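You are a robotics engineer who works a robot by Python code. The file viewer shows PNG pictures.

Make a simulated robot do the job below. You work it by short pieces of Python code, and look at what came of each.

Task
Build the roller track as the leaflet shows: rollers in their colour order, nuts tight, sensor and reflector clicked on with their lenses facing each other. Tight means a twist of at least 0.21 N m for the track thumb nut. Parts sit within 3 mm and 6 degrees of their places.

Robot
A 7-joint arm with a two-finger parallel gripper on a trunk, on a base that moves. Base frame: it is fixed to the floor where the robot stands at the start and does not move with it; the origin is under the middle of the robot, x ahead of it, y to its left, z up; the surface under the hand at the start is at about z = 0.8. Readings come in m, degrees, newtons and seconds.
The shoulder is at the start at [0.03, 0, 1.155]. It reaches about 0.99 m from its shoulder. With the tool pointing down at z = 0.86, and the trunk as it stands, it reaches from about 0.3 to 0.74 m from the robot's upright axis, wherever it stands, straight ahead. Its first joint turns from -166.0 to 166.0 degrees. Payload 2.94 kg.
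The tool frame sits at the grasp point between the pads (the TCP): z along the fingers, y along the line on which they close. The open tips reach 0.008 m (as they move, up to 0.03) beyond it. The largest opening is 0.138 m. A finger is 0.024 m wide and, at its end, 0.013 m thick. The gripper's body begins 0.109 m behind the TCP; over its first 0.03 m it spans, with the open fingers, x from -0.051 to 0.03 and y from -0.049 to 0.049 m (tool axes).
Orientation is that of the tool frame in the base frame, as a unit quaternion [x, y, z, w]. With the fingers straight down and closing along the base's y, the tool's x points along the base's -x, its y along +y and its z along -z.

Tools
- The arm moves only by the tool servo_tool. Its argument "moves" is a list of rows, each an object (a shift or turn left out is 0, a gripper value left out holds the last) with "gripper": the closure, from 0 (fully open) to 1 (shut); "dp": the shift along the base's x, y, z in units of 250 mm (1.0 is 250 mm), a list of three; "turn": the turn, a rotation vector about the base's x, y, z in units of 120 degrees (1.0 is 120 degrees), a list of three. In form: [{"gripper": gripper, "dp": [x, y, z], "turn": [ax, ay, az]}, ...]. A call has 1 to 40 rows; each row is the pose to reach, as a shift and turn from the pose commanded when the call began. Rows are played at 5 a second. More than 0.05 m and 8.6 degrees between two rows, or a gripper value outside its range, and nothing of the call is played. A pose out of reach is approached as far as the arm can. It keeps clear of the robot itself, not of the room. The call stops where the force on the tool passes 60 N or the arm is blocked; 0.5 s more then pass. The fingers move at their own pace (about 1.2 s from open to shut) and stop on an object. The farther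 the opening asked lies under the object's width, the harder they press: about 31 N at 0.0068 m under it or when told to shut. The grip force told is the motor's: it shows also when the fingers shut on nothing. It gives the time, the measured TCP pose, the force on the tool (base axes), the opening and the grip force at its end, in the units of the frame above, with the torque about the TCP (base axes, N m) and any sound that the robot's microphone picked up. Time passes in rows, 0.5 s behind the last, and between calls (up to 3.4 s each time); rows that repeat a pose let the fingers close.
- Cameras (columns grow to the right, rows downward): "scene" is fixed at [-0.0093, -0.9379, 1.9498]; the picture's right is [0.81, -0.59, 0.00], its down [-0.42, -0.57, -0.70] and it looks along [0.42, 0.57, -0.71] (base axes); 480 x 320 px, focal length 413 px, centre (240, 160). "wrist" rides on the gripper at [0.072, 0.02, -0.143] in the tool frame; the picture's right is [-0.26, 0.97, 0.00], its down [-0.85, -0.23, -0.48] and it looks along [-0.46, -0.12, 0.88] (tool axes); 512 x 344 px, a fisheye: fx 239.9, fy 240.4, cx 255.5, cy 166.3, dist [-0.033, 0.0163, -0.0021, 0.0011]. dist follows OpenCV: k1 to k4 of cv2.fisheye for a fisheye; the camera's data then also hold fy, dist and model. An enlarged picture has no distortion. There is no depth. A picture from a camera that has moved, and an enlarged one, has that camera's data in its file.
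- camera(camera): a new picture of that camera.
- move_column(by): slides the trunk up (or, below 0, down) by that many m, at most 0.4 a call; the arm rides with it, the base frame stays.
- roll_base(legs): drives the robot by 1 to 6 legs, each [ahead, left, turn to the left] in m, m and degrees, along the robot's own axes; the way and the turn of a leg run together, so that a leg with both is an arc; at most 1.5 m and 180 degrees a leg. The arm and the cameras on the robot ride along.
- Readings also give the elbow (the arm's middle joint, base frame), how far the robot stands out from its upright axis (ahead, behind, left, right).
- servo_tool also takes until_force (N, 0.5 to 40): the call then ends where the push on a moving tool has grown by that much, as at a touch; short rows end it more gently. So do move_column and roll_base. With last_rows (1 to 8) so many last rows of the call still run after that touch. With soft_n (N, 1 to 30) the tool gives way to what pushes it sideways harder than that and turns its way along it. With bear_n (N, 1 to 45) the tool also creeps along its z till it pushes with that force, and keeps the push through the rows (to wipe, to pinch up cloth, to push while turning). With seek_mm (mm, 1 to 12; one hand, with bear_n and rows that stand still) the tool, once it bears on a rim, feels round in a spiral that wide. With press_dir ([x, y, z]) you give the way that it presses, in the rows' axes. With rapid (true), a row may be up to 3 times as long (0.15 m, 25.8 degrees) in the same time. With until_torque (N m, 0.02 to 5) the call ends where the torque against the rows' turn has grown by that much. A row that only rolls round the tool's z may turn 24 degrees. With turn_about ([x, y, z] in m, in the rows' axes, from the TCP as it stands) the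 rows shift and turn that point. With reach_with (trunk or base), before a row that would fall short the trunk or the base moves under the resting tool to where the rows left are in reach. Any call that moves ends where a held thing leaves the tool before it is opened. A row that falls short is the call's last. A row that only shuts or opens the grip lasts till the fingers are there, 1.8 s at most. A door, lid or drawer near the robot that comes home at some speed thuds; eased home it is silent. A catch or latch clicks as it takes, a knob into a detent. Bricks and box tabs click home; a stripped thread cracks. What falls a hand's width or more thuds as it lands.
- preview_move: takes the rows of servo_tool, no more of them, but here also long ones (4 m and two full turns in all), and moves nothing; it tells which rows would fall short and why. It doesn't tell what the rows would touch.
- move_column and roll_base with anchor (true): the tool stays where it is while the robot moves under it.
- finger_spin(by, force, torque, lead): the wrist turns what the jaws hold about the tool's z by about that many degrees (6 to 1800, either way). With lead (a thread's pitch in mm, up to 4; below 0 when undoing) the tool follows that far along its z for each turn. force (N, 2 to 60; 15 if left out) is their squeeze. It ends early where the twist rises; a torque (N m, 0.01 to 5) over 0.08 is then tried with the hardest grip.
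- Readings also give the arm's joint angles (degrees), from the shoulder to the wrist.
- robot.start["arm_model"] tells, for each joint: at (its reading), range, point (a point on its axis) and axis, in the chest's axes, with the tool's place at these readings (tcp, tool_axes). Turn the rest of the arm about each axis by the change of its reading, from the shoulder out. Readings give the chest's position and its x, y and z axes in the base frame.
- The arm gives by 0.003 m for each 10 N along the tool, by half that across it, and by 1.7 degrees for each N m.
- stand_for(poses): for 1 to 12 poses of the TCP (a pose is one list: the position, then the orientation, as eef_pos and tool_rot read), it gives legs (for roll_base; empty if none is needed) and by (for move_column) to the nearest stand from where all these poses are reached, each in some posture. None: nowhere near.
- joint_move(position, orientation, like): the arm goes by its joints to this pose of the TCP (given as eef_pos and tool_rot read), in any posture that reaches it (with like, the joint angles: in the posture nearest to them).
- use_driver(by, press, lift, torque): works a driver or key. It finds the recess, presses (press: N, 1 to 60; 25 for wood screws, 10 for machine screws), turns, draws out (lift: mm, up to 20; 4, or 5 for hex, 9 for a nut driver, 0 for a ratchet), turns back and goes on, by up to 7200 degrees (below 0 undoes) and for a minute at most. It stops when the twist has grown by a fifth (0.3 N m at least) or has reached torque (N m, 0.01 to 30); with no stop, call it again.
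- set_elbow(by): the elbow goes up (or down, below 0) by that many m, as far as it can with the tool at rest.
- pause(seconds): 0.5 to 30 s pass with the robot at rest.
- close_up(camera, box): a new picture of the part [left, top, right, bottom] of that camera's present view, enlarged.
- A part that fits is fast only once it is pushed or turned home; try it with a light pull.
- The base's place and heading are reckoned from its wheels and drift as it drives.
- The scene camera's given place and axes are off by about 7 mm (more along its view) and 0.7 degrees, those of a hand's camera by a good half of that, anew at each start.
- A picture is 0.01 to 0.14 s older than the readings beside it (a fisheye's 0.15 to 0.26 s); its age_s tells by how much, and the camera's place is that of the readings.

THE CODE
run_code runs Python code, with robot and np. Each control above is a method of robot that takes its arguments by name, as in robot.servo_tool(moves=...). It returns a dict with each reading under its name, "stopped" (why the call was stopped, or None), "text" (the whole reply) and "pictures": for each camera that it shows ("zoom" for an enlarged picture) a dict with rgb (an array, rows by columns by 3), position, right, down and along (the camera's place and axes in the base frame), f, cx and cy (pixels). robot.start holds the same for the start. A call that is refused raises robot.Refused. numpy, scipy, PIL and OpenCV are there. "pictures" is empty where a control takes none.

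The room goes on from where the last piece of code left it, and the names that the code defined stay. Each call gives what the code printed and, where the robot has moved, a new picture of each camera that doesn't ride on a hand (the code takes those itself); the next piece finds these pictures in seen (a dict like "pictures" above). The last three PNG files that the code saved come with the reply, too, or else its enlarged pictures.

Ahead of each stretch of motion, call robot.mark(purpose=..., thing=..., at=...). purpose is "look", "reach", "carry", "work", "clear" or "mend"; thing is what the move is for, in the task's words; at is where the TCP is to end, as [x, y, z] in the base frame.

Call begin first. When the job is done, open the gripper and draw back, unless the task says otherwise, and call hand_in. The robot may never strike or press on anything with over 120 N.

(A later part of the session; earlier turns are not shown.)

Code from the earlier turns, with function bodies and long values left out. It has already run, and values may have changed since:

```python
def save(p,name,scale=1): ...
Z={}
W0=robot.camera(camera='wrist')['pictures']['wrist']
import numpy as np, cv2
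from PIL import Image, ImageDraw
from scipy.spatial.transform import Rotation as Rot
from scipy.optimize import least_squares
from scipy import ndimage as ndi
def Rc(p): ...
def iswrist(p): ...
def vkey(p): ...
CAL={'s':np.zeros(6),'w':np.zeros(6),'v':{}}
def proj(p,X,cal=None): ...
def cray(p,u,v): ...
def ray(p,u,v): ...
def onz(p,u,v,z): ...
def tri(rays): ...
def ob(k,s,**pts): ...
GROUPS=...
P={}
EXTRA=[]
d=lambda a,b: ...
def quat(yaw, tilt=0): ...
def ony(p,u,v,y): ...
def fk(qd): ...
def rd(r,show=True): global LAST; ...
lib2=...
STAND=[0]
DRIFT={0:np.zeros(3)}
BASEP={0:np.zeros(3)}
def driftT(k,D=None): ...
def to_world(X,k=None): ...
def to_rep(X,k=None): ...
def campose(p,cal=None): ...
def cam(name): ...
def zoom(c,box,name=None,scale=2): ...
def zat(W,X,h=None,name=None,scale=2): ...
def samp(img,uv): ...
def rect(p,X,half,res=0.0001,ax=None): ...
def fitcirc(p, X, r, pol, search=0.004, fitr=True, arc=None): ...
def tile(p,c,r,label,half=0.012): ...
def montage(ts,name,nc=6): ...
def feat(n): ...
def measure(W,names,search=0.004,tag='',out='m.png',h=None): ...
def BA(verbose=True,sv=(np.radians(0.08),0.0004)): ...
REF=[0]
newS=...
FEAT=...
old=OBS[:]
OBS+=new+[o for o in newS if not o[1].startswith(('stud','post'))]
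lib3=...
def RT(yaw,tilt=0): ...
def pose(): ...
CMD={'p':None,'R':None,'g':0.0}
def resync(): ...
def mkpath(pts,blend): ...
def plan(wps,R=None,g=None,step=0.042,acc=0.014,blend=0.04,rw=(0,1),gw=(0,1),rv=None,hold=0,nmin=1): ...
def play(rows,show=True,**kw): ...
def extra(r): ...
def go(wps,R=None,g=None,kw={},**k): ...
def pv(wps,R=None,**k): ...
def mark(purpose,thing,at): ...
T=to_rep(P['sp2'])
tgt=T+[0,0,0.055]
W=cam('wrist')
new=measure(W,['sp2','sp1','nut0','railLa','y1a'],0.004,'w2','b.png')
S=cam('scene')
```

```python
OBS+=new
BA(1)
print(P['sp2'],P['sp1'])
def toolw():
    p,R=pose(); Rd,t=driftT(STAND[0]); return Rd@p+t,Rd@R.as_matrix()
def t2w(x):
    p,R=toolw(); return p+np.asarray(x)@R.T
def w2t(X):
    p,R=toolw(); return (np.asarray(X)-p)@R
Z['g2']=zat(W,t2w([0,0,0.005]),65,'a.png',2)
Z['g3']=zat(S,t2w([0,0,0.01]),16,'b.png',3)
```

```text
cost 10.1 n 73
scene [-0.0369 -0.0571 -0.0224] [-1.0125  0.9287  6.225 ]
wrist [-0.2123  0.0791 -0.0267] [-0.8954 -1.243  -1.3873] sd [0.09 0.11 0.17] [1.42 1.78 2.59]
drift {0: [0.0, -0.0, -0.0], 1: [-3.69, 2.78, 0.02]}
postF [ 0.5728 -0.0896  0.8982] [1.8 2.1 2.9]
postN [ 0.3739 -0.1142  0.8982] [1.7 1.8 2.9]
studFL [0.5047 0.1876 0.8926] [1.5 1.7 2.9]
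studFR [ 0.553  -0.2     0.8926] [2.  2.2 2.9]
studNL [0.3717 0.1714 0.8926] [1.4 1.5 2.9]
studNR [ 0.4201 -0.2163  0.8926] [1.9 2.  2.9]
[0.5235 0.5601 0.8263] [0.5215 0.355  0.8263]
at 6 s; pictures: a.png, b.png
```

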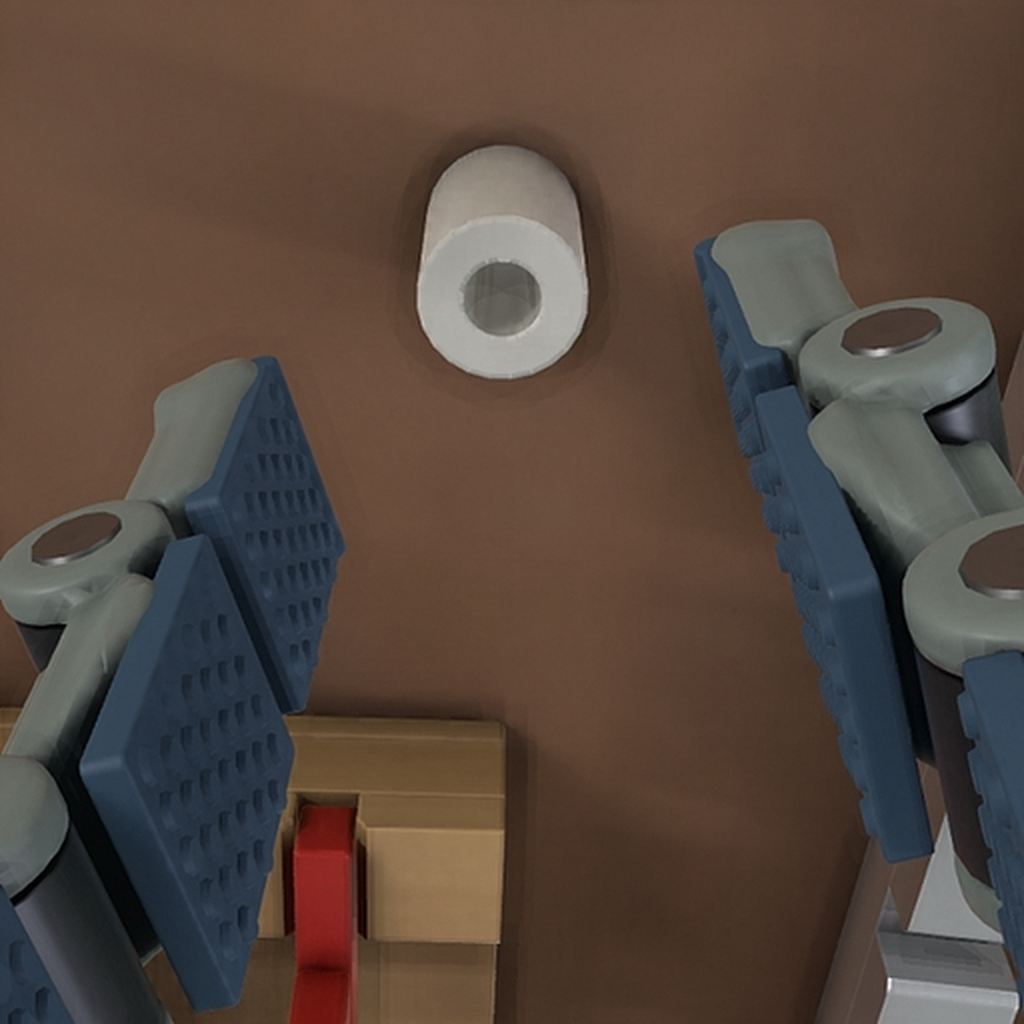

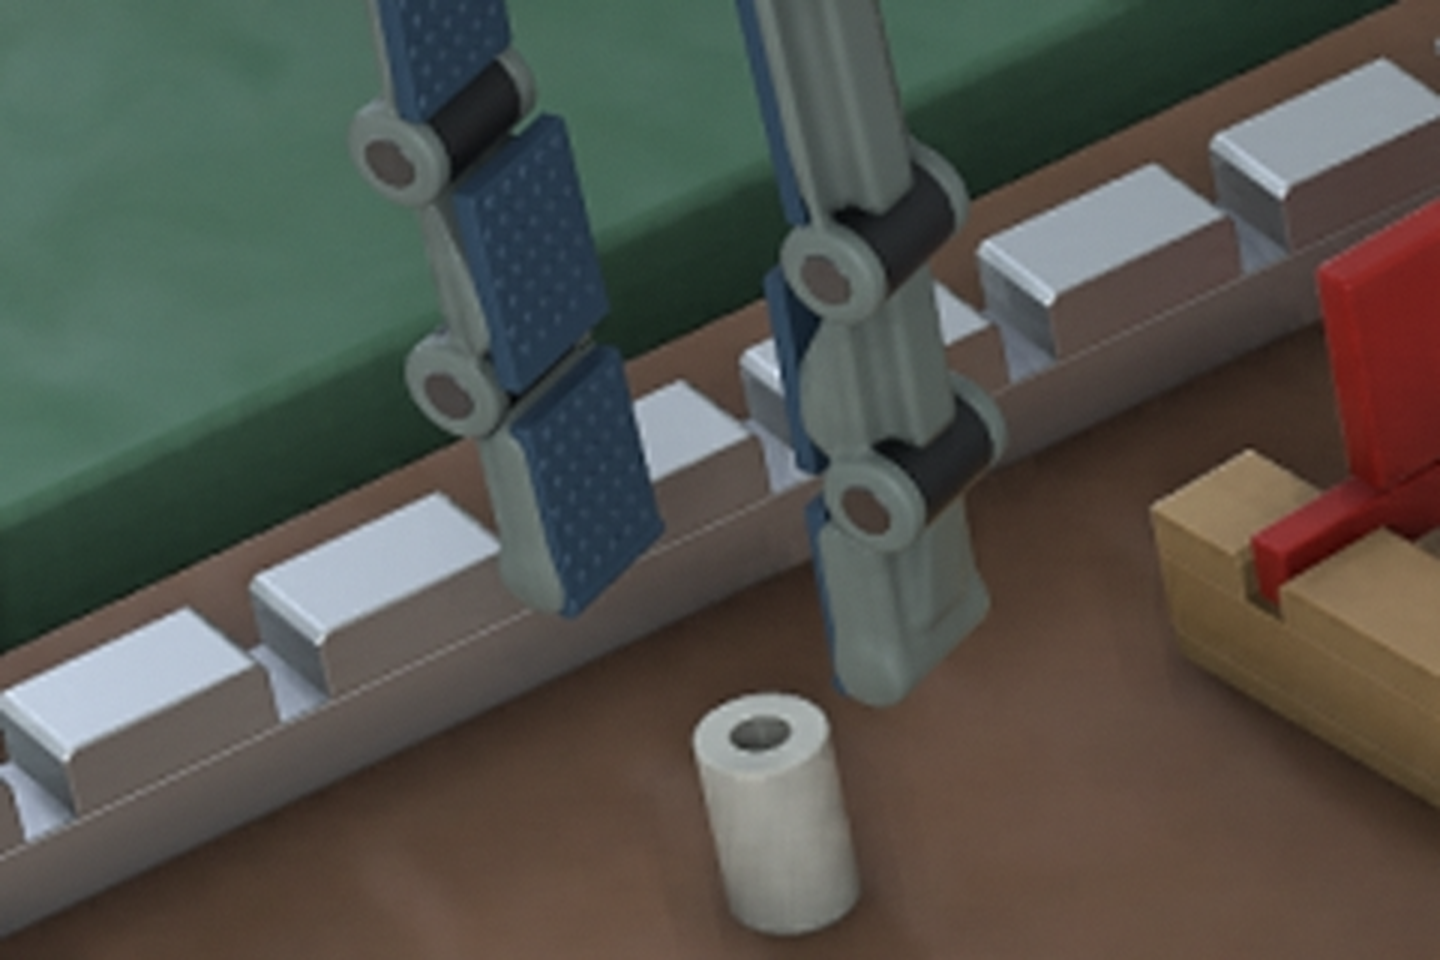

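```python
g2,g3=Z['g2'],Z['g3']
for n,a,b in [('pin+',(892,331),(449,396)),('pin-',(77,538),(864,510)),('tip+',(698,246),(574,616)),('tip-',(274,358),(834,685)),('padtop+',(748,352),(527,432))]:
    X,e=tri([ray(g2,a[0]/2,a[1]/2),ray(g3,b[0]/3,b[1]/3)]); print(n,w2t(X)*1e3,np.round(np.array(e)*1e3,2))
def ontool(p,u,v,ax,val):
    o,d=ray(p,u,v); pt,R=toolw(); o=(o-pt)@R; d=d@R; return o+d*(val-o[ax])/d[ax]
for n,p,uv,y in [('tip-near',g2,(274/2,358/2),-.0222),('tip-far',g2,(345/2,548/2),-.0222),('top-near',g2,(217/2,500/2),-.0222),('top-far',g2,(304/2,708/2),-.0222),('s+near',g3,(574/3,616/3),.0222),('s+far',g3,(664/3,527/3),.0222),('s+topfar',g3,(618/3,352/3),.0222)]:
    print(n,ontool(p,*uv,1,y)*1e3)
print('spacer in tool',w2t(P['sp2'])*1e3)
# spacer bottom
for z in [0.795,0.796,0.797,0.798,0.799]:
    print(z,fitcirc(g2,np.r_[P['sp2'][:2],z],0.01,-1,0.0002,False,(130,290))[0]-np.r_[P['sp2'][:2],z])
```

```text
pin+ [12.3219 36.5463 -2.3914] [0.15 0.15]
pin- [ 12.6398 -36.3143  -3.4303] [0.44 0.44]
tip+ [11.1854 23.1029 33.827 ] [0.32 0.32]
tip- [ 11.2308 -22.913   32.8207] [0.27 0.27]
padtop+ [11.7933 24.3811  1.1282] [0.23 0.23]
tip-near [ 12.247  -22.2     29.2584]
tip-far [-11.5504 -22.2     30.357 ]
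top-near [ 14.0983 -22.2     -7.0657]
top-far [ -8.8793 -22.2     -5.5662]
s+near [12.6725 22.2    32.7712]
s+far [-11.2465  22.2     32.2343]
s+topfar [-9.4315 22.2    -0.3483]
spacer in tool [ 3.4663 -0.1811 53.7967]
0.795 [0.0005 0.     0.    ]
0.796 [ 0.0002 -0.      0.    ]
0.797 [-0.     -0.0001  0.    ]
0.798 [-0.0003 -0.0001  0.    ]
0.799 [-0.0006 -0.0002  0.    ]
at 6 s; pictures: none, as the robot has not moved
```

```python
def toolw(W=None):
    p,R=pose(); R=R.as_matrix()
    if W is not None and vkey(W) in CAL['v']:
        v=CAL['v'][vkey(W)]; Rv=Rot.from_rotvec(v[:3]).as_matrix(); o=np.array(W['position'])
        p=o+v[3:]+Rv@(p-o); R=Rv@R
    Rd,t=driftT(STAND[0]); return Rd@p+t,Rd@R
def t2w(x,W=None):
    p,R=toolw(W); return p+np.asarray(x)@R.T
def w2t(X,W=None):
    p,R=toolw(W); return (np.asarray(X)-p)@R
def dvec(X,W): # shift (reported axes) that brings the TCP to room point X
    return driftT(STAND[0])[0].T@(np.asarray(X)-toolw(W)[0])
def grip(g,n=1,**kw):
    return play([{'gripper':float(g)}]*n,**kw)
def G(gap): return float(np.clip(1-gap/0.1385,0,1))
ZT=0.797
dd=dvec(np.r_[P['sp2'][:2],ZT+0.040],W); print(dd)
tg=CMD['p']+dd
mark('reach','spacer',tg)
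rows=plan([CMD['p']+dd*[1,1,0.4],tg],g=G(0.032),step=0.025,acc=0.01)
rows+=[dict(rows[-1],gripper=G(0.012))]*2
play(rows)
W=cam('wrist'); Z['h1']=zat(W,t2w([0,0,0.015]),45,'a.png',2)
```

```text
[-0.003  -0.0019 -0.043 ]
t 7.9 pos [0.5279 0.5568 0.836 ] yaw 29.80 z [-0.0058 -0.0015 -1.    ] F [-0.8, -0.4, -0.1] M [0.0, 0.01, 0.04] gap 0.0189 gf 24.3 stop None
   err mm [ 1.2  1.  -0.5] deg [-0.09  0.33 -0.2 ] mean force: [-0.3, -0.22, -0.45] | joints allow a turn about the tool's z of: [220.0, -220.0]
at 8 s; pictures: scene, a.png
```

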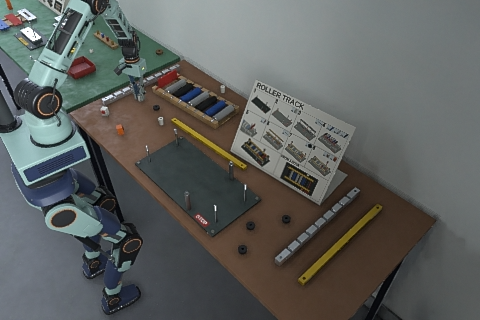

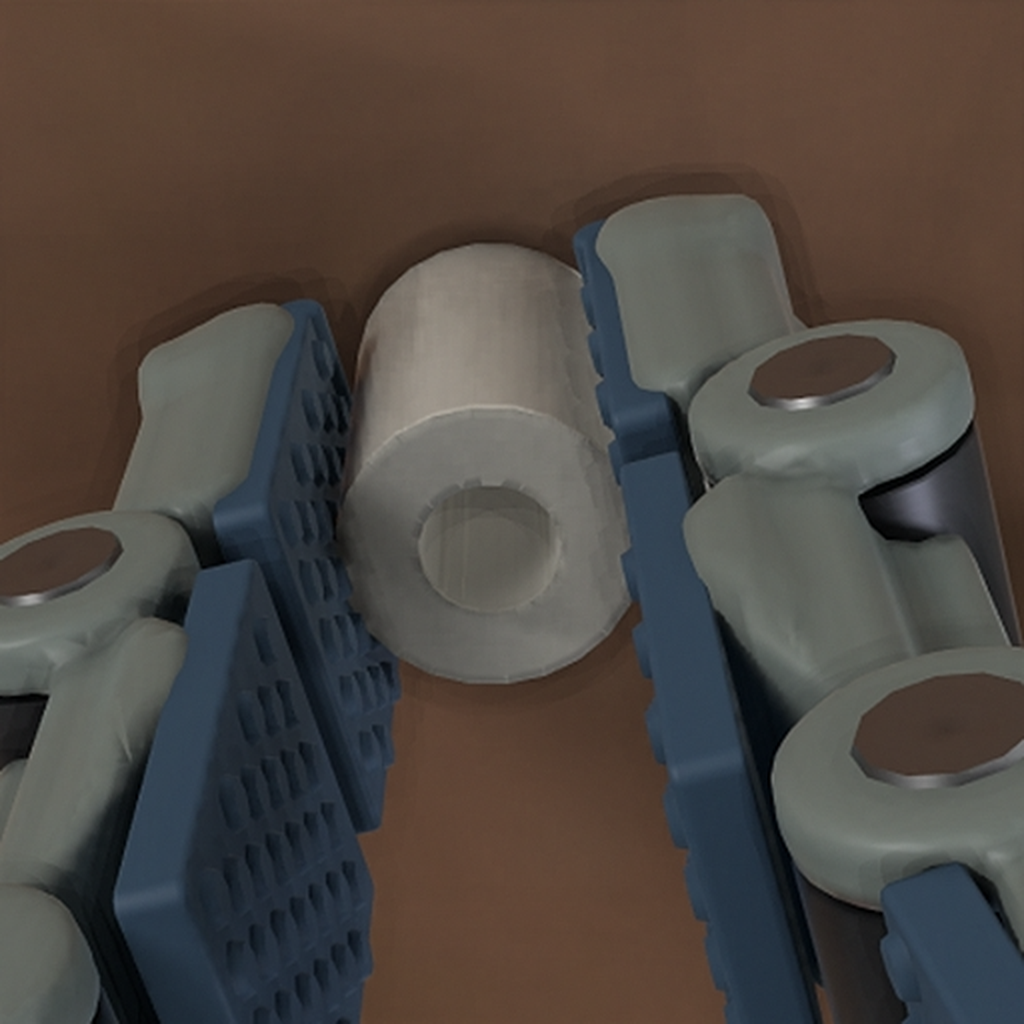

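```python
p=Z['h1']
ct,r,e=fitcirc(p,P['sp2'],0.01,-1,0.002,False,(-20,70)); print('far arc',w2t(ct)*1e3,e)
ch,r,e=fitcirc(p,P['sp2'],0.0046,0,0.002); print('hole',w2t(ch)*1e3,r,e)
cb,r2,e=fitcirc(p,np.r_[P['sp2'][:2],ZT],0.01,-1,0.002,False,(140,270)); print('bottom',w2t(cb)*1e3,e)
montage([tile(p,ch,r,'hole',0.014),tile(p,ct,0.01,'top',0.014),tile(p,cb,0.01,'bot',0.014)],'b.png')
HB=w2t(cb); HT=w2t(ch)
CMD['p']=CMD['p']+np.array([0.0007,0.0009,0])
Rn=RT(-10)
tg=to_rep(P['studFL'])+[0,0,0.040+0.040]
mark('carry','spacer',to_rep(np.r_[P['studFL'][:2],0.845]))
go([CMD['p']+[0,0,0.09],tg+[0,0.06,0.012],tg],Rn,rw=(0.15,0.95),blend=0.06)
W=cam('wrist'); Z['h2']=zat(W,t2w([0,0,0.035]),50,'a.png',2)
new=measure(W,['studFL','studNL','boltFL','boltNL','y1a','sp1'],0.003,'w3','c.png')
```

```text
far arc [ 0.5564 -1.2212  9.6915] 0.02036277443875651
hole [ 0.6323 -1.2628  9.6919] 0.004628196198590906 0.05221154014119862
bottom [ 0.9131 -1.0236 39.0044] 0.01936516434300844
t 11.2 pos [0.5089 0.1831 0.9728] yaw -9.98 z [-0.0063 -0.0035 -1.    ] F [-0.4, -0.3, -0.4] M [-0.01, -0.01, 0.02] gap 0.0189 gf 24.7 stop None
   err mm [ 0.5 -1.6  0.2] deg [-0.2   0.36  0.02] joints allow a turn about the tool's z of: [230.0, -220.0]
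studFL d [-3.46  1.67] r 2.96 e 0.01
studNL d [-3.21  2.17] r 3.60 e 0.15
boltFL d [-3.9  1.3] r 5.37 e 0.10
boltNL d [-2.22 -1.29] r 5.51 e 0.25
y1a d [-3.93  1.09] r 4.74 e 0.03
sp1 d [-3.83  0.98] r 4.54 e 0.02
at 11 s; pictures: scene, b.png, a.png, c.png
```

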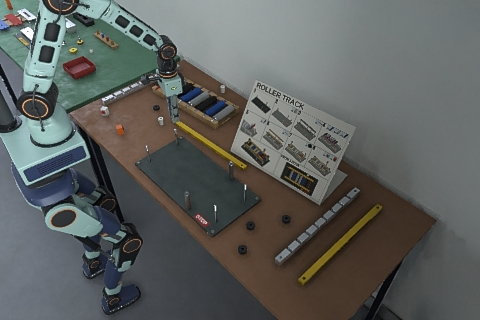

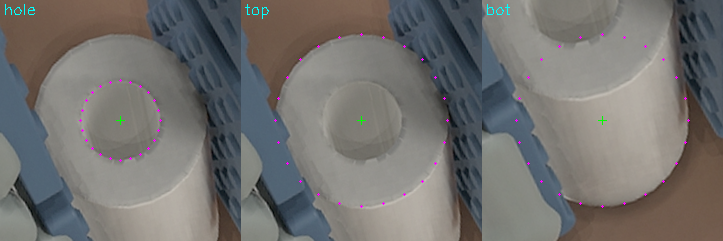

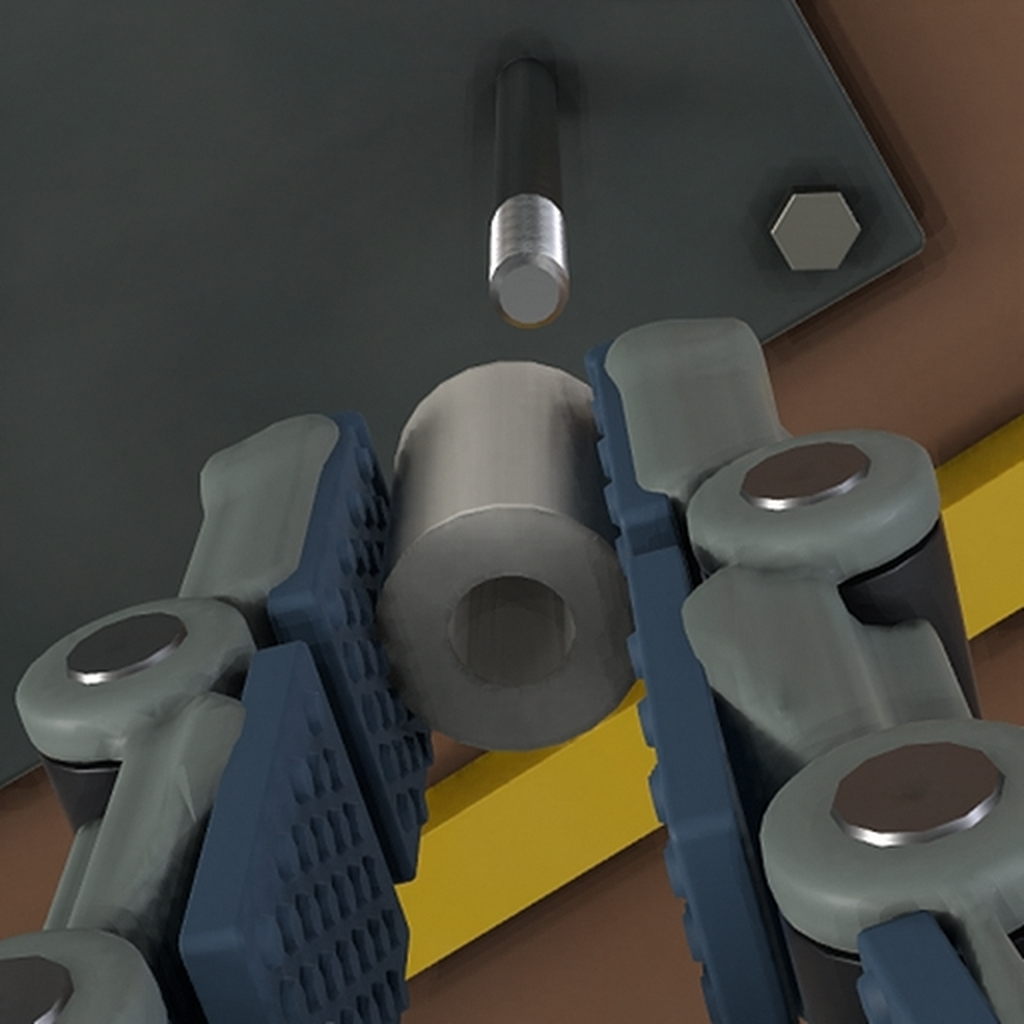

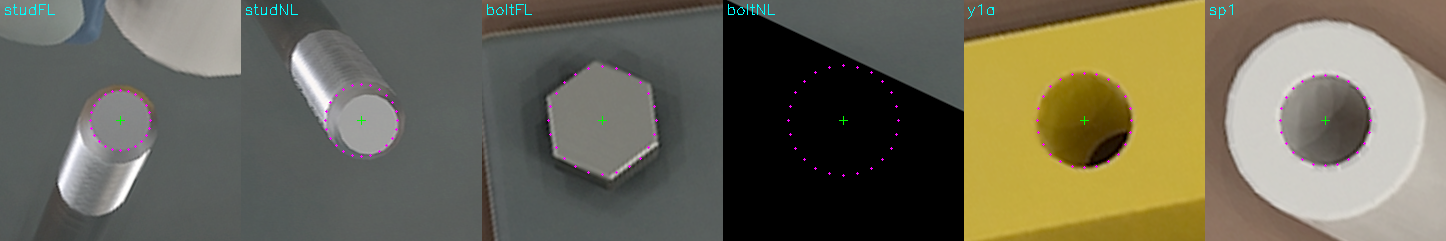

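```python
def refit(o,X,r,pol,s=0.0015,fitr=False):
    p=o[0]; c,r,e=fitcirc(p,X,r,pol,s,fitr); u,v=proj(p,c); return (p,o[1],u,v,o[4]),tile(p,c,r,o[1])
o=new[1]; o2,t=refit(o,onz(o[0],o[2],o[3],P['studNL'][2]),0.00297,-1); montage([t],'a.png')
OBS+=[new[0],o2,new[2],new[4],new[5]]
SV=(np.radians(0.2),0.0015)
BA(1,SV)
for k,v in CAL['v'].items(): print(np.array(k[:3]),np.degrees(v[:3]),v[3:]*1e3)
p=Z['h2']
def fit_tool(p,x,r,pol,s=0.002,fitr=False,arc=None):
    X=t2w(x,p); c,r,e=fitcirc(p,X,r,pol,s,fitr,arc); return c,r,e
for z in [0.008,0.0097,0.0115]:
    c,r,e=fit_tool(p,[0.0006,-0.001,z],0.01,0,0.002,True,(-40,50)); 
    c2,r2,e2=fit_tool(p,[0.0006,-0.001,z],0.0046,0,0.002,True); print(z,w2t(c,p)*1e3,r,w2t(c2,p)*1e3,r2,e2)
cb,r,e=fit_tool(p,[0.0006,-0.001,0.039],0.01,-1,0.002,False,(110,230)); print(w2t(cb,p)*1e3,e,'stud-bottom',(P['studFL']-cb)*1e3, 'stud in tool',w2t(P['studFL'],p)*1e3)
S=cam('scene'); Z['h3']=zat(S,P['studFL']+[0,0,0.02],20,'b.png',3)
```

```text
cost 10.8 n 78
scene [-0.0427  0.0072  0.0533] [-1.4679  0.2307  6.8374]
wrist [-0.2058  0.0528  0.1115] [ 0.4208  0.2561 -0.4093] sd [0.13 0.14 0.18] [2.23 2.34 2.67]
drift {0: [0.0, -0.0, 0.0], 1: [-1.95, 1.19, 0.08]}
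postF [ 0.5744 -0.0894  0.898 ] [2.9 3.1 3.1]
postN [ 0.3754 -0.1137  0.898 ] [2.6 2.8 3.1]
studFL [0.5068 0.188  0.8923] [2.9 2.8 3.1]
studFR [ 0.5544 -0.1998  0.8924] [2.9 3.3 3.1]
studNL [0.3737 0.1719 0.8924] [2.7 2.6 3.1]
studNR [ 0.4214 -0.2158  0.8924] [2.7 3.1 3.1]
[0.3408 0.1931 1.2682] [-0.0135  0.0445  0.038 ] [ 0.0972 -0.175   0.0055]
[0.4175 0.4913 1.268 ] [-0.1116 -0.0145 -0.0246] [-0.9143  1.1446  0.114 ]
[0.4585 0.5413 1.0224] [ 0.0368  0.0173 -0.0343] [-0.0712 -0.299  -0.0519]
[0.4405 0.217  1.1151] [ 0.0787 -0.1464 -0.0111] [ 0.9458 -0.7692  0.0506]
0.008 [1.04   1.668  7.9942] 0.009494162383146041 [1.3974 1.602  7.9956] 0.004478005184098886 0.053535608654473904
0.0097 [0.2519 1.4403 9.6922] 0.009632132062116593 [0.5795 1.3795 9.6935] 0.004528573514389997 0.05324138162419561
0.0115 [-0.6112  1.2072 11.49  ] 0.009753161393690856 [-0.2863  1.1444 11.4912] 0.004581844886039045 0.05378289153284957
[ 0.5585  1.6286 38.9927] 0.021595145751100747 stud-bottom [ -1.1541   2.1031 -41.6469] stud in tool [ 1.9178  3.6146 80.6392]
at 11 s; pictures: a.png, b.png
```

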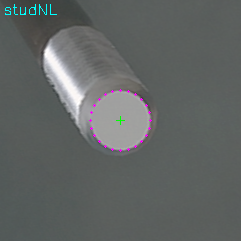

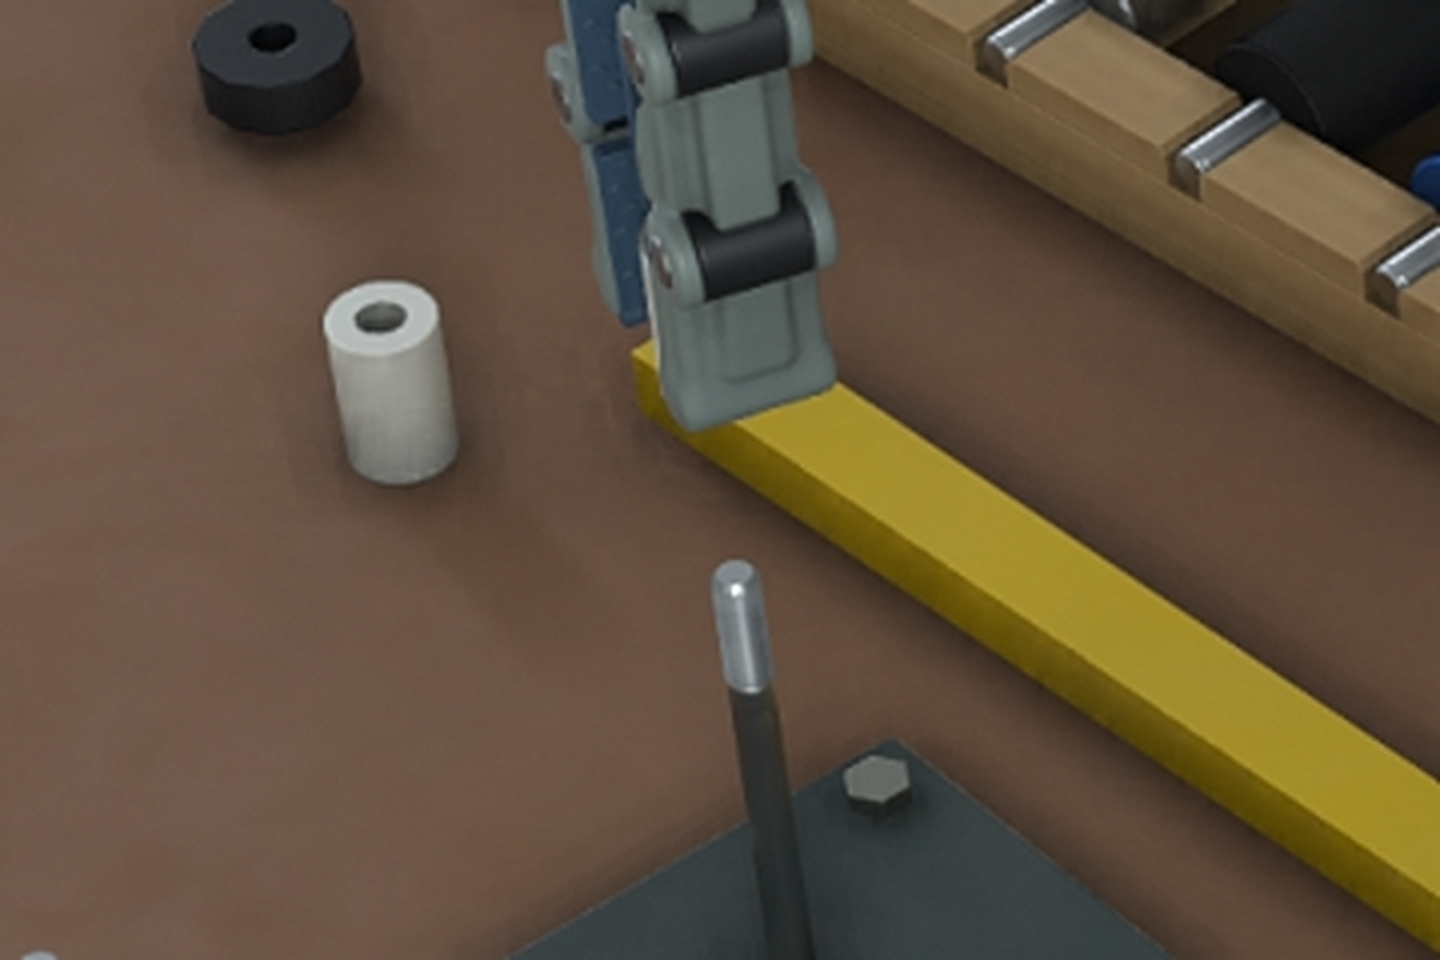

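```python
Rd=driftT(STAND[0])[0]
dd=Rd.T@(P['studFL']-cb)
print(P['lab1'])
ZP=P['lab1'][2]
go([CMD['p']+dd*[1,1,0.5],CMD['p']+dd+[0,0,0.003]],step=0.02,acc=0.01)
drop=P['studFL'][2]-ZP+0.003+0.002
r=go([CMD['p']-[0,0,drop]],step=0.02,acc=0.01,kw=dict(until_force=5))
```

```text
[ 0.3774 -0.2114  0.8058]
t 12.5 pos [0.5076 0.1861 0.9324] yaw -10.10 z [ 0.0022  0.0018 -1.    ] F [-0.7, 0.3, -0.4] M [-0.01, 0.02, -0.02] gap 0.0189 gf 23.8 stop None
   err mm [ 0.4 -0.7 -1.5] deg [ 0.1  -0.12 -0.1 ] joints allow a turn about the tool's z of: [230.0, -220.0]
t 16.8 pos [0.506  0.1869 0.8478] yaw -10.10 z [-0.0043 -0.0036 -1.    ] F [-0.9, -1.0, -1.9] M [-0.03, 0.05, 0.02] gap 0.0189 gf 24.5 stop stopped in row 7: the force on the tool changed by as much as was asked; the commanded pose now lies on the row's line, as far along as the tool got
joints allow a turn about the tool's z of: [230.0, -220.0] | stopped in row 7: the force on the tool changed by as much as was asked; the commanded pose now lies on the row's line, as far along as the tool got
at 17 s; pictures: scene
```

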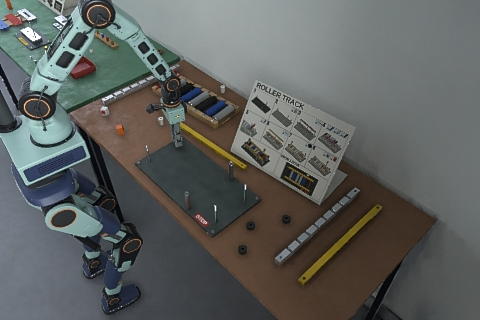

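```python
CMD['p'][:2]=[0.5072,0.1868]; CMD['R']=RT(-10)
CAMLOG=[]
def cam(name):
    p=robot.camera(camera=name)['pictures'][name]; p['stand']=STAND[0]
    if name=='wrist': CAMLOG.append((p['position'],Rc(p),LAST['eef_pos'],LAST['tool_rot'],CMD['p'].copy(),CMD['R']))
    return p
W=cam('wrist'); Z['h4']=zat(W,t2w([0,0,0.025]),50,'a.png',2)
S=cam('scene'); Z['h5']=zat(S,np.r_[P['studFL'][:2],0.83],20,'b.png',2)
new=measure(W,['boltFL','y1a','sp1','studNL'],0.004,'w4','c.png')
```

```text
boltFL d [-0.45 -0.08] r 5.26 e 0.08
y1a d [-0.14  0.6 ] r 4.81 e 0.04
sp1 d [-0.4   0.93] r 4.61 e 0.02
studNL d [-1.74 -0.97] r 3.00 e 0.02
at 17 s; pictures: a.png, b.png, c.png
```

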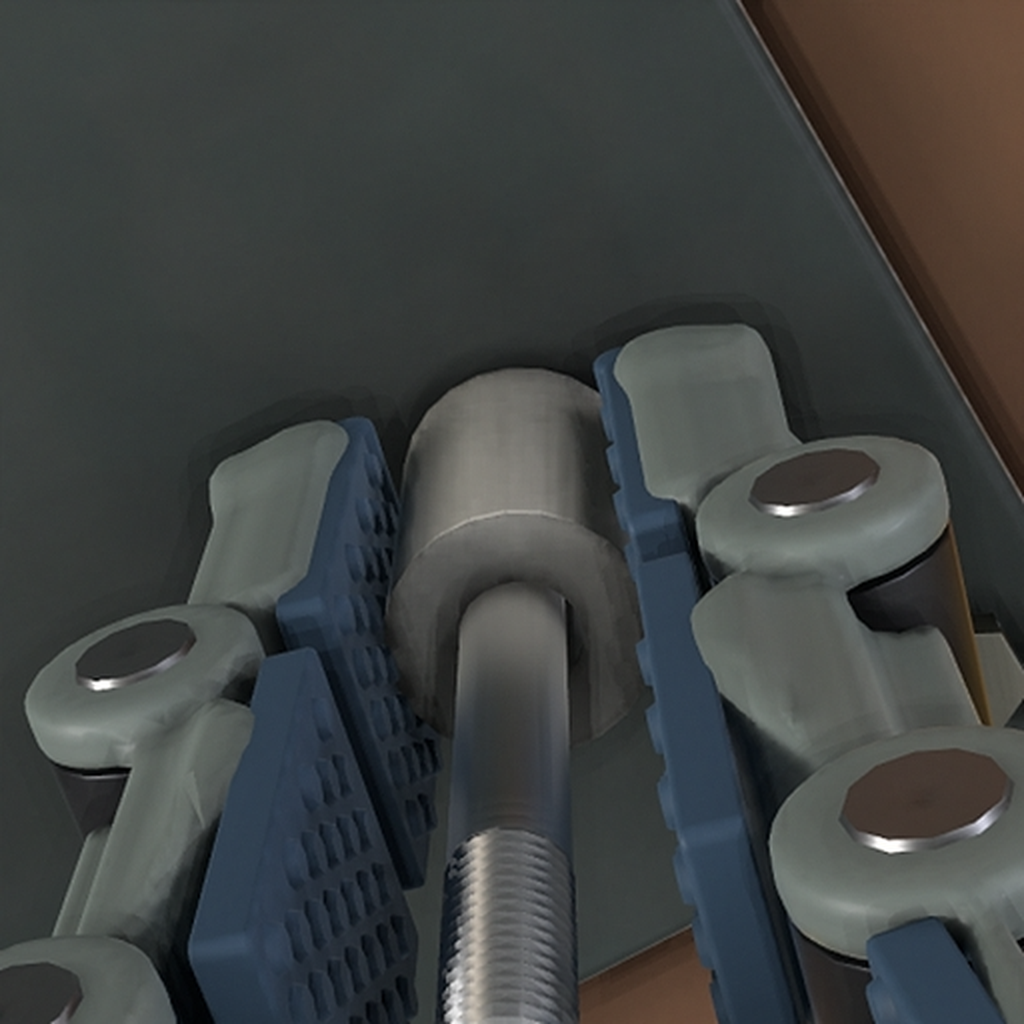

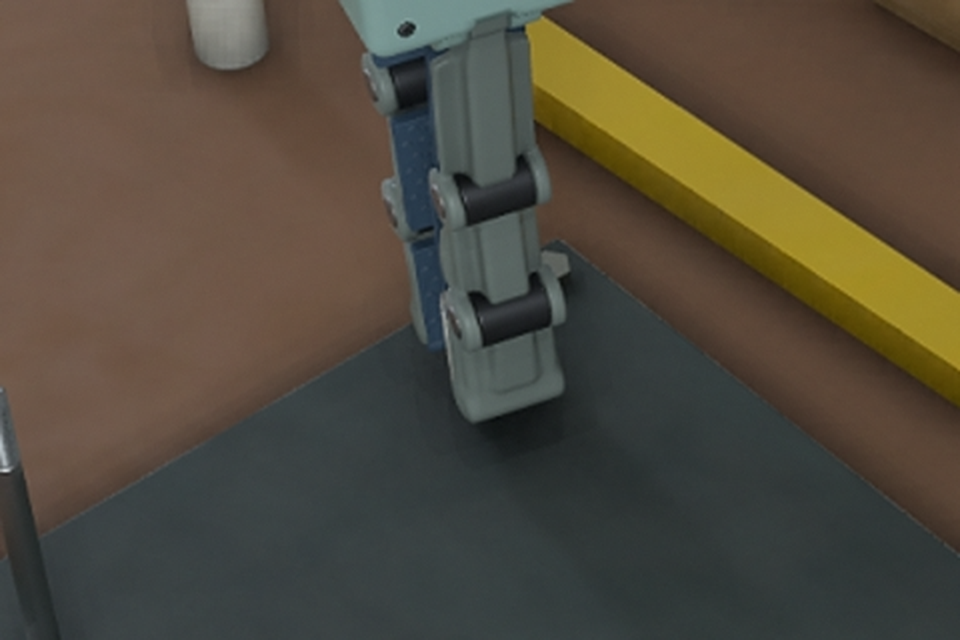

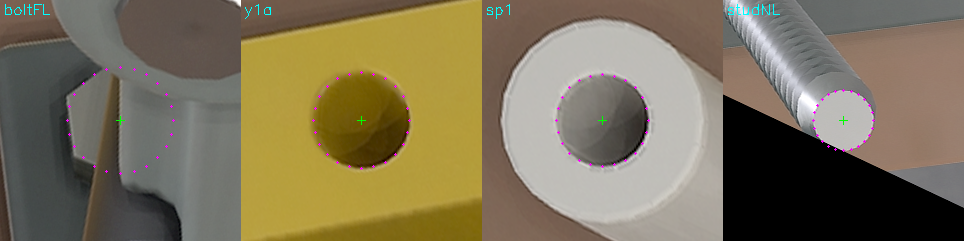

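```python
OBS+=new[1:]
src=open('lib2.py').read().replace("        for f in EXTRA: r.append(np.atleast_1d(f(DD)))","        for f in EXTRA: r.append(np.atleast_1d(f(DD)))\n        for f in EXTRAW: r.append(np.atleast_1d(f(wc)))")
i=src.index('def BA('); exec(src[i:]); open('lib2b.py','w').write(src[i:])
# nominal camera in the tool frame
RCT=np.array([[-0.26,0.97,0],[-0.85,-0.23,-0.48],[-0.46,-0.12,0.88]]).T
Rs=[];os_=[]
for p,tq,tp in [(W0,robot.start['tool_rot'],robot.start['eef_pos']),(W,LAST['tool_rot'],LAST['eef_pos'])]:
    Rt=Rot.from_quat(tq).as_matrix(); Rs.append(Rt.T@Rc(p)); os_.append(Rt.T@(np.array(p['position'])-tp))
print(Rs,os_)
RCT=Rot.from_matrix(Rs).mean().as_matrix(); OCT=np.mean(os_,0)
def toolray(d,wc):
    return OCT+RCT@wc[3:],RCT@Rot.from_rotvec(wc[:3]).as_matrix()@d
def ycon(p,uv,z):
    d=cray(p,*uv)
    def f(wc):
        o,dd=toolray(d,wc); return (o+dd*(z-o[2])/dd[2])[1]/0.0003
    return f
c2,r2,e2=fit_tool(Z['h2'],[0.0006,0.001,0.0097],0.0046,0,0.002,True)
EXTRAW=[ycon(Z['h2'],proj(Z['h2'],c2),0.0097)]
SV=(np.radians(0.2),0.001)
BA(1,SV)
for k,v in CAL['v'].items(): print(np.array(k[:3]),np.degrees(v[:3]),v[3:]*1e3)
ZT=P['sp1'][2]-0.0295; ZP=P['lab1'][2]
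mark('clear','spacer',CMD['p']+[0,0,0.09])
tg=to_rep(np.r_[P['sp1'][:2],ZT+0.040])
grip(G(0.04))
mark('reach','spacer',tg)
rows=plan([CMD['p']+[0,0,0.11],tg+[0,0,0.085],tg],RT(10),rw=(0.25,0.8),blend=0.05)
rows+=[dict(rows[-1],gripper=G(0.012))]*2
play(rows)
W=cam('wrist'); Z['h1']=zat(W,t2w([0,0,0.015]),45,'a.png',2)
```

```text
[array([[-0.2598, -0.8481, -0.4618],
       [ 0.9657, -0.23  , -0.1209],
       [-0.0036, -0.4773,  0.8787]]), array([[-0.2609, -0.8493, -0.459 ],
       [ 0.9654, -0.2308, -0.1217],
       [-0.0026, -0.4748,  0.8801]])] [array([ 0.0734,  0.0195, -0.1429]), array([ 0.0712,  0.0191, -0.1423])]
cost 23.6 n 81
scene [-0.0539  0.2285  0.2761] [-3.7059  5.2416  0.6718]
wrist [-0.2076 -0.2057  0.5095] [-9.2837  2.2977 -1.5303] sd [0.13 0.13 0.18] [0.71 2.2  2.75]
drift {0: [0.0, 0.0, 0.0], 1: [-0.73, -1.08, 0.3]}
postF [ 0.5712 -0.0995  0.9007] [2.6 1.8 3.1]
postN [ 0.3725 -0.1226  0.9007] [2.3 1.5 3.1]
studFL [0.5053 0.1777 0.8951] [2.5 1.3 3.1]
studFR [ 0.5507 -0.2096  0.8952] [2.7 2.  3.1]
studNL [0.3723 0.1623 0.8952] [2.3 1.1 3.1]
studNR [ 0.4179 -0.2248  0.8952] [2.5 1.8 3.1]
[0.3408 0.1931 1.2682] [0.0225 0.027  0.1997] [ 0.1956  0.0309 -0.0375]
[0.4175 0.4913 1.268 ] [-0.0668 -0.0379 -0.0749] [0.0151 1.175  0.1105]
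[0.4585 0.5413 1.0224] [-0.0274  0.2188 -0.0949] [-2.8887 -0.9594  0.4478]
[0.4405 0.217  1.1151] [ 0.0888 -0.2095 -0.0552] [ 0.8809 -0.5366  0.302 ]
[0.4399 0.2187 0.9903] [ 0.0175 -0.0914 -0.103 ] [ 0.8935  0.3654 -0.7148]
t 17.3 pos [0.5078 0.1863 0.8471] yaw -10.10 z [-0.0043 -0.0036 -1.    ] F [0.4, 0.8, -0.4] M [-0.01, -0.01, 0.03] gap 0.0401 gf 0.0 stop None
   err mm [ 0.6 -0.5 -0.7] deg [-0.21  0.25 -0.1 ] mean force: [-0.6, -0.27, -0.2] | joints allow a turn about the tool's z of: [230.0, -220.0]
t 20.6 pos [0.5245 0.3412 0.8395] yaw 10.21 z [ 0.0018  0.0022 -1.    ] F [-0.7, -0.2, 0.1] M [0.02, 0.01, 0.0] gap 0.02 gf 30.7 stop None
   err mm [ 0.4 -2.1  0.1] deg [ 0.12 -0.1   0.21] mean force: [0.28, 0.12, 0.13] | joints allow a turn about the tool's z of: [230.0, -220.0]
at 21 s; pictures: scene, a.png
```

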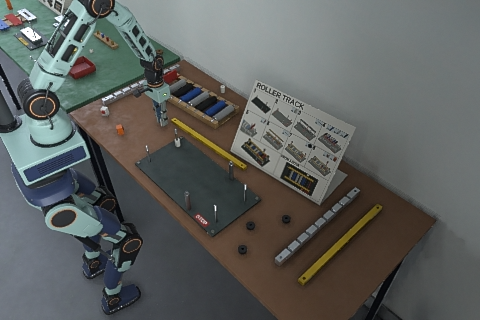

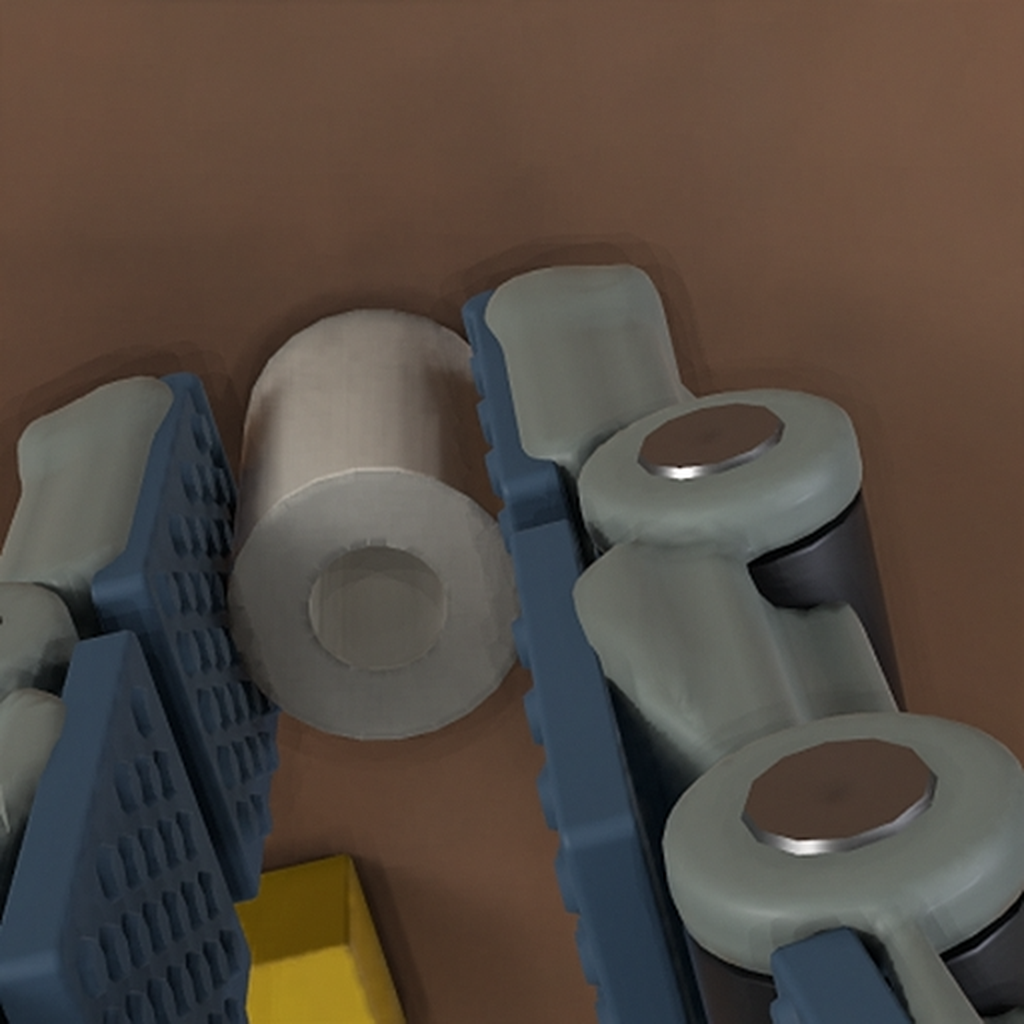

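```python
OCT=np.array([0.072,0.0197,-0.1428])
def toolw(W=None):
    if W is None:
        p,R=pose(); Rd,t=driftT(STAND[0]); return Rd@p+t,Rd@R.as_matrix()
    R,o=campose(W); wc=CAL['w']
    Rt=R@(RCT@Rot.from_rotvec(wc[:3]).as_matrix()).T
    return o-Rt@(OCT+RCT@wc[3:]),Rt
EXTRAW=[]
BA(0,SV)
c2,r2,e2=fit_tool(Z['h2'],[0.0006,0.001,0.0097],0.0046,0,0.003,True); print(w2t(c2,Z['h2'])*1e3,r2,e2)
ts=[tile(Z['h2'],c2,r2,'h2',0.014)]
EXTRAW=[ycon(Z['h2'],proj(Z['h2'],c2),0.0097)]
BA(1,SV)
for k,v in CAL['v'].items(): print(np.array(k[:3]),np.degrees(v[:3]),v[3:]*1e3)
ZT=P['sp1'][2]-0.0295; ZP=P['lab1'][2]; print(ZT,ZP)
p=Z['h1']
zt=w2t(P['sp1'],p)[2]; print('top z in tool',zt)
ch,r,e=fit_tool(p,[0,0,zt],0.0046,0,0.004,True); print('hole',w2t(ch,p)*1e3,r,e); ts.append(tile(p,ch,r,'hole',0.014))
cb,r,e=fit_tool(p,[0,0,zt+0.0295],0.01,-1,0.004,False,(130,250)); print('bot',w2t(cb,p)*1e3,r,e); ts.append(tile(p,cb,r,'bot',0.014))
montage(ts,'a.png')
```

```text
[-1.2824  0.8189  9.6939] 0.004553922343375466 0.05360952010118151
cost 12.3 n 81
scene [-0.0451  0.0294  0.0854] [-3.3167  0.0296  8.6495]
wrist [-0.214   0.0028  0.1886] [-0.0735 -0.1301 -0.9249] sd [0.13 0.12 0.15] [0.7  1.94 2.6 ]
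drift {0: [0.0, -0.0, 0.0], 1: [-1.83, 0.56, 0.14]}
postF [ 0.5729 -0.0893  0.899 ] [2.5 1.7 2.9]
postN [ 0.3744 -0.1133  0.899 ] [2.2 1.5 2.9]
studFL [0.5058 0.1877 0.8934] [2.4 1.3 2.9]
studFR [ 0.553  -0.1994  0.8934] [2.5 1.9 2.9]
studNL [0.3728 0.1717 0.8934] [2.2 1.2 2.9]
studNR [ 0.4203 -0.2153  0.8934] [2.3 1.8 2.9]
[0.3408 0.1931 1.2682] [-0.0045  0.0558  0.0901] [ 0.0872 -0.1247 -0.0217]
[0.4175 0.4913 1.268 ] [-0.1012  0.0027 -0.0348] [-0.7349  0.7987  0.1072]
[0.4585 0.5413 1.0224] [ 0.0215  0.0389 -0.0484] [-0.1844 -0.4146  0.3717]
[0.4405 0.217  1.1151] [ 0.0725 -0.1545 -0.0118] [ 0.4888 -0.6484  0.3196]
[0.4399 0.2187 0.9903] [-0.0062 -0.0475 -0.0547] [ 0.3875  0.2896 -0.7585]
0.7975972563912153 0.8070191652784134
top z in tool 0.012378065262906825
hole [-2.0536  0.1969 12.3826] 0.0045865789831143625 0.02650305813904117
bot [-1.8541  0.2766 41.8821] 0.01 0.02269727850615835
at 21 s; pictures: a.png
```

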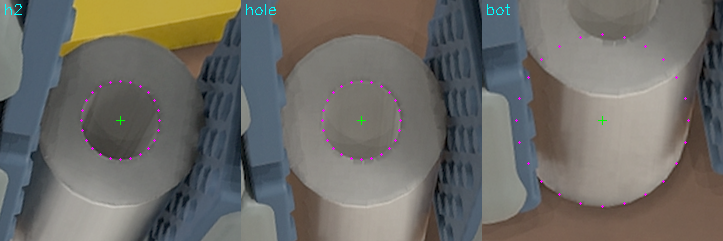

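```python
HT=w2t(ch,p); HB=w2t(cb,p)
Rn=RT(-10)
tg=to_rep(P['studNL']+[0,0,0.042])-Rn.apply(HB)
wps=[CMD['p']+[0,0,0.12],tg+[0.015,0.02,0.012],tg]
r=pv(wps,Rn,rw=(0.15,0.95),blend=0.06)
def look_stud(name,others,HT,HB,tag):
    global W,cb,newobs
    W=cam('wrist'); p=zat(W,t2w(HB,W),50,'a.png',1.5); Z['ls']=p
    newobs=measure(W,[name]+others,0.004,tag,'b.png')
    return p
if 'every row' in r['text']:
    mark('carry','spacer',to_rep(np.r_[P['studNL'][:2],0.848]))
    go(wps,Rn,rw=(0.15,0.95),blend=0.06)
    p=look_stud('studNL',['studFL','boltNL','boltFL','y1a'],HT,HB,'w5')
```

```text
every row is in reach
t 23.6 pos [0.3725 0.1704 0.9766] yaw -10.21 z [ 0.  0. -1.] F [0.0, -1.0, 0.7] M [0.03, -0.02, 0.0] gap 0.02 gf 31.1 stop None
   err mm [ 0.  -0.  -0.7] deg [ 0.    0.   -0.21] joints allow a turn about the tool's z of: [190.0, -160.0]
studNL d [-0.45  1.1 ] r 2.96 e 0.02
studFL d [1.11 0.33] r 3.01 e 0.18
boltNL d [-0.22  1.62] r 5.35 e 0.11
boltFL d [-0.16 -0.23] r 5.41 e 0.13
y1a d [ 0.88 -0.52] r 4.75 e 0.03
at 24 s; pictures: scene, a.png, b.png
```

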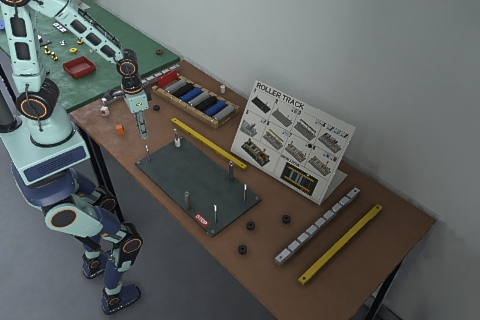

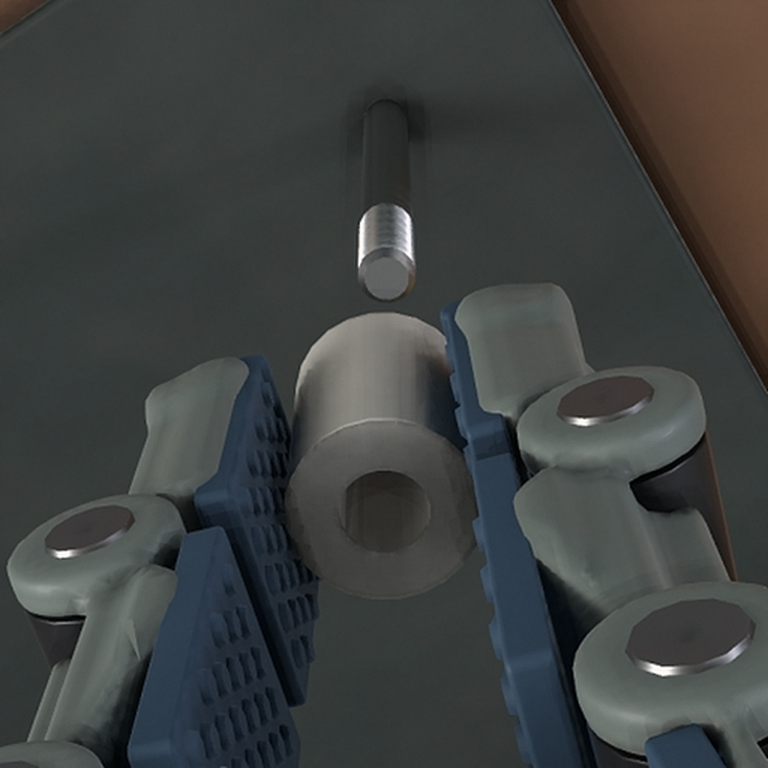

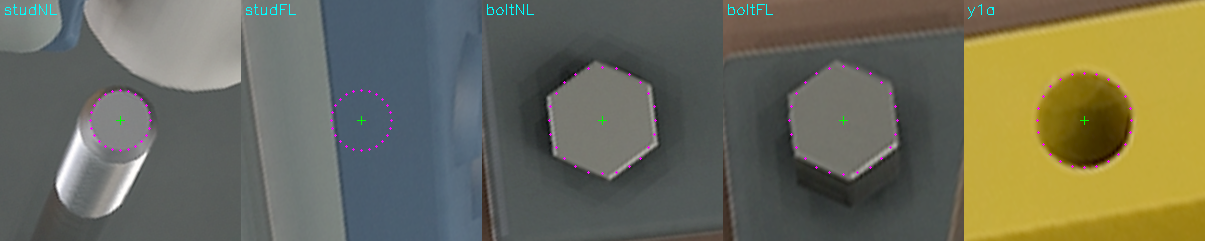

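```python
def play(rows,show=True,**kw):
    r=robot.servo_tool(moves=rows,**kw); rd(r,show)
    CMD['g']=rows[-1].get('gripper',CMD['g'])
    dp=np.array(rows[-1].get('dp',[0,0,0]))*0.25
    pe=CMD['p']+dp; Re=Rot.from_rotvec(np.array(rows[-1].get('turn',[0,0,0]))*np.radians(120))*CMD['R']
    if 'bear_n' in kw or 'soft_n' in kw: resync(); print(extra(r))
    elif r['stopped']:
        if 'until_force' in kw and np.linalg.norm(dp)>1e-6 and not np.any(rows[-1].get('turn',[0])):
            u=dp/np.linalg.norm(dp); CMD['p']=CMD['p']+u*((pose()[0]-CMD['p'])@u)
        else: resync()
        print('   ',extra(r).split('stopped in')[0])
    else:
        CMD['p'],CMD['R']=pe,Re
        if show: print('   err mm',np.round((pose()[0]-pe)*1e3,1),'deg',np.round(np.degrees((pose()[1]*Re.inv()).as_rotvec()),2),extra(r))
    return r
def addobs(new,keep):
    OBS.extend([o for o in new if o[1] in keep]); BA(0,SV)
    print('wrist',np.degrees(CAL['w'][:3]),CAL['w'][3:]*1e3,'view',np.degrees(CAL['v'][vkey(new[0][0])][:3]),CAL['v'][vkey(new[0][0])][3:]*1e3)
addobs(newobs,['studNL','boltNL','boltFL','y1a'])
cb,r_,e=fit_tool(p,HB,0.01,-1,0.002,False,(110,230)); print(w2t(cb,p)*1e3,e)
Rd=driftT(STAND[0])[0]; dd=Rd.T@(P['studNL']-cb); print(dd*1e3)
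ZP=P['lab1'][2]
def slide_on(dd,depth,f=5):
    go([CMD['p']+dd*[1,1,0.5],CMD['p']+dd+[0,0,0.003]],step=0.02,acc=0.01)
    z0=CMD['p'][2]
    r=go([CMD['p']-[0,0,depth+0.003+0.002]],step=0.02,acc=0.01,kw=dict(until_force=f))
    print('went in',z0-0.003-pose()[0][2],'of',depth); return r
if np.linalg.norm(dd[:2])<0.003 and 0.035<-dd[2]<0.05:
    slide_on(dd,P['studNL'][2]-ZP)
    W=cam('wrist'); zat(W,t2w(HB,W),50,'a.png',1.5)
```

```text
wrist [-0.2351 -0.0057  0.1786] [-0.0413 -0.138  -0.7405] view [-0.0888  0.013   0.3872] [ 0.0052 -0.7024  0.2413]
[-1.8717  0.2431 41.8823] 0.021238281234319555
[  0.4706   0.2532 -41.5087]
t 24.9 pos [0.3745 0.1706 0.9392] yaw -10.21 z [ 0.  0. -1.] F [0.2, -0.1, 0.1] M [0.03, 0.02, 0.01] gap 0.02 gf 30.7 stop None
   err mm [ 1.5 -0.1  0.4] deg [ 0.    0.   -0.21] joints allow a turn about the tool's z of: [250.0, -220.0]
t 29.4 pos [0.3741 0.1707 0.8492] yaw -10.21 z [ 0.  0. -1.] F [0.9, -0.3, 0.4] M [0.02, -0.05, -0.01] gap 0.02 gf 30.7 stop stopped in row 7: the force on the tool changed by as much as was asked; the commanded pose now lies on the row's line, as far along as the tool got
    joints allow a turn about the tool's z of: [260.0, -230.0] | 
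went in 0.08656328347304909 of 0.0863409223899757
at 29 s; pictures: scene, a.png
```

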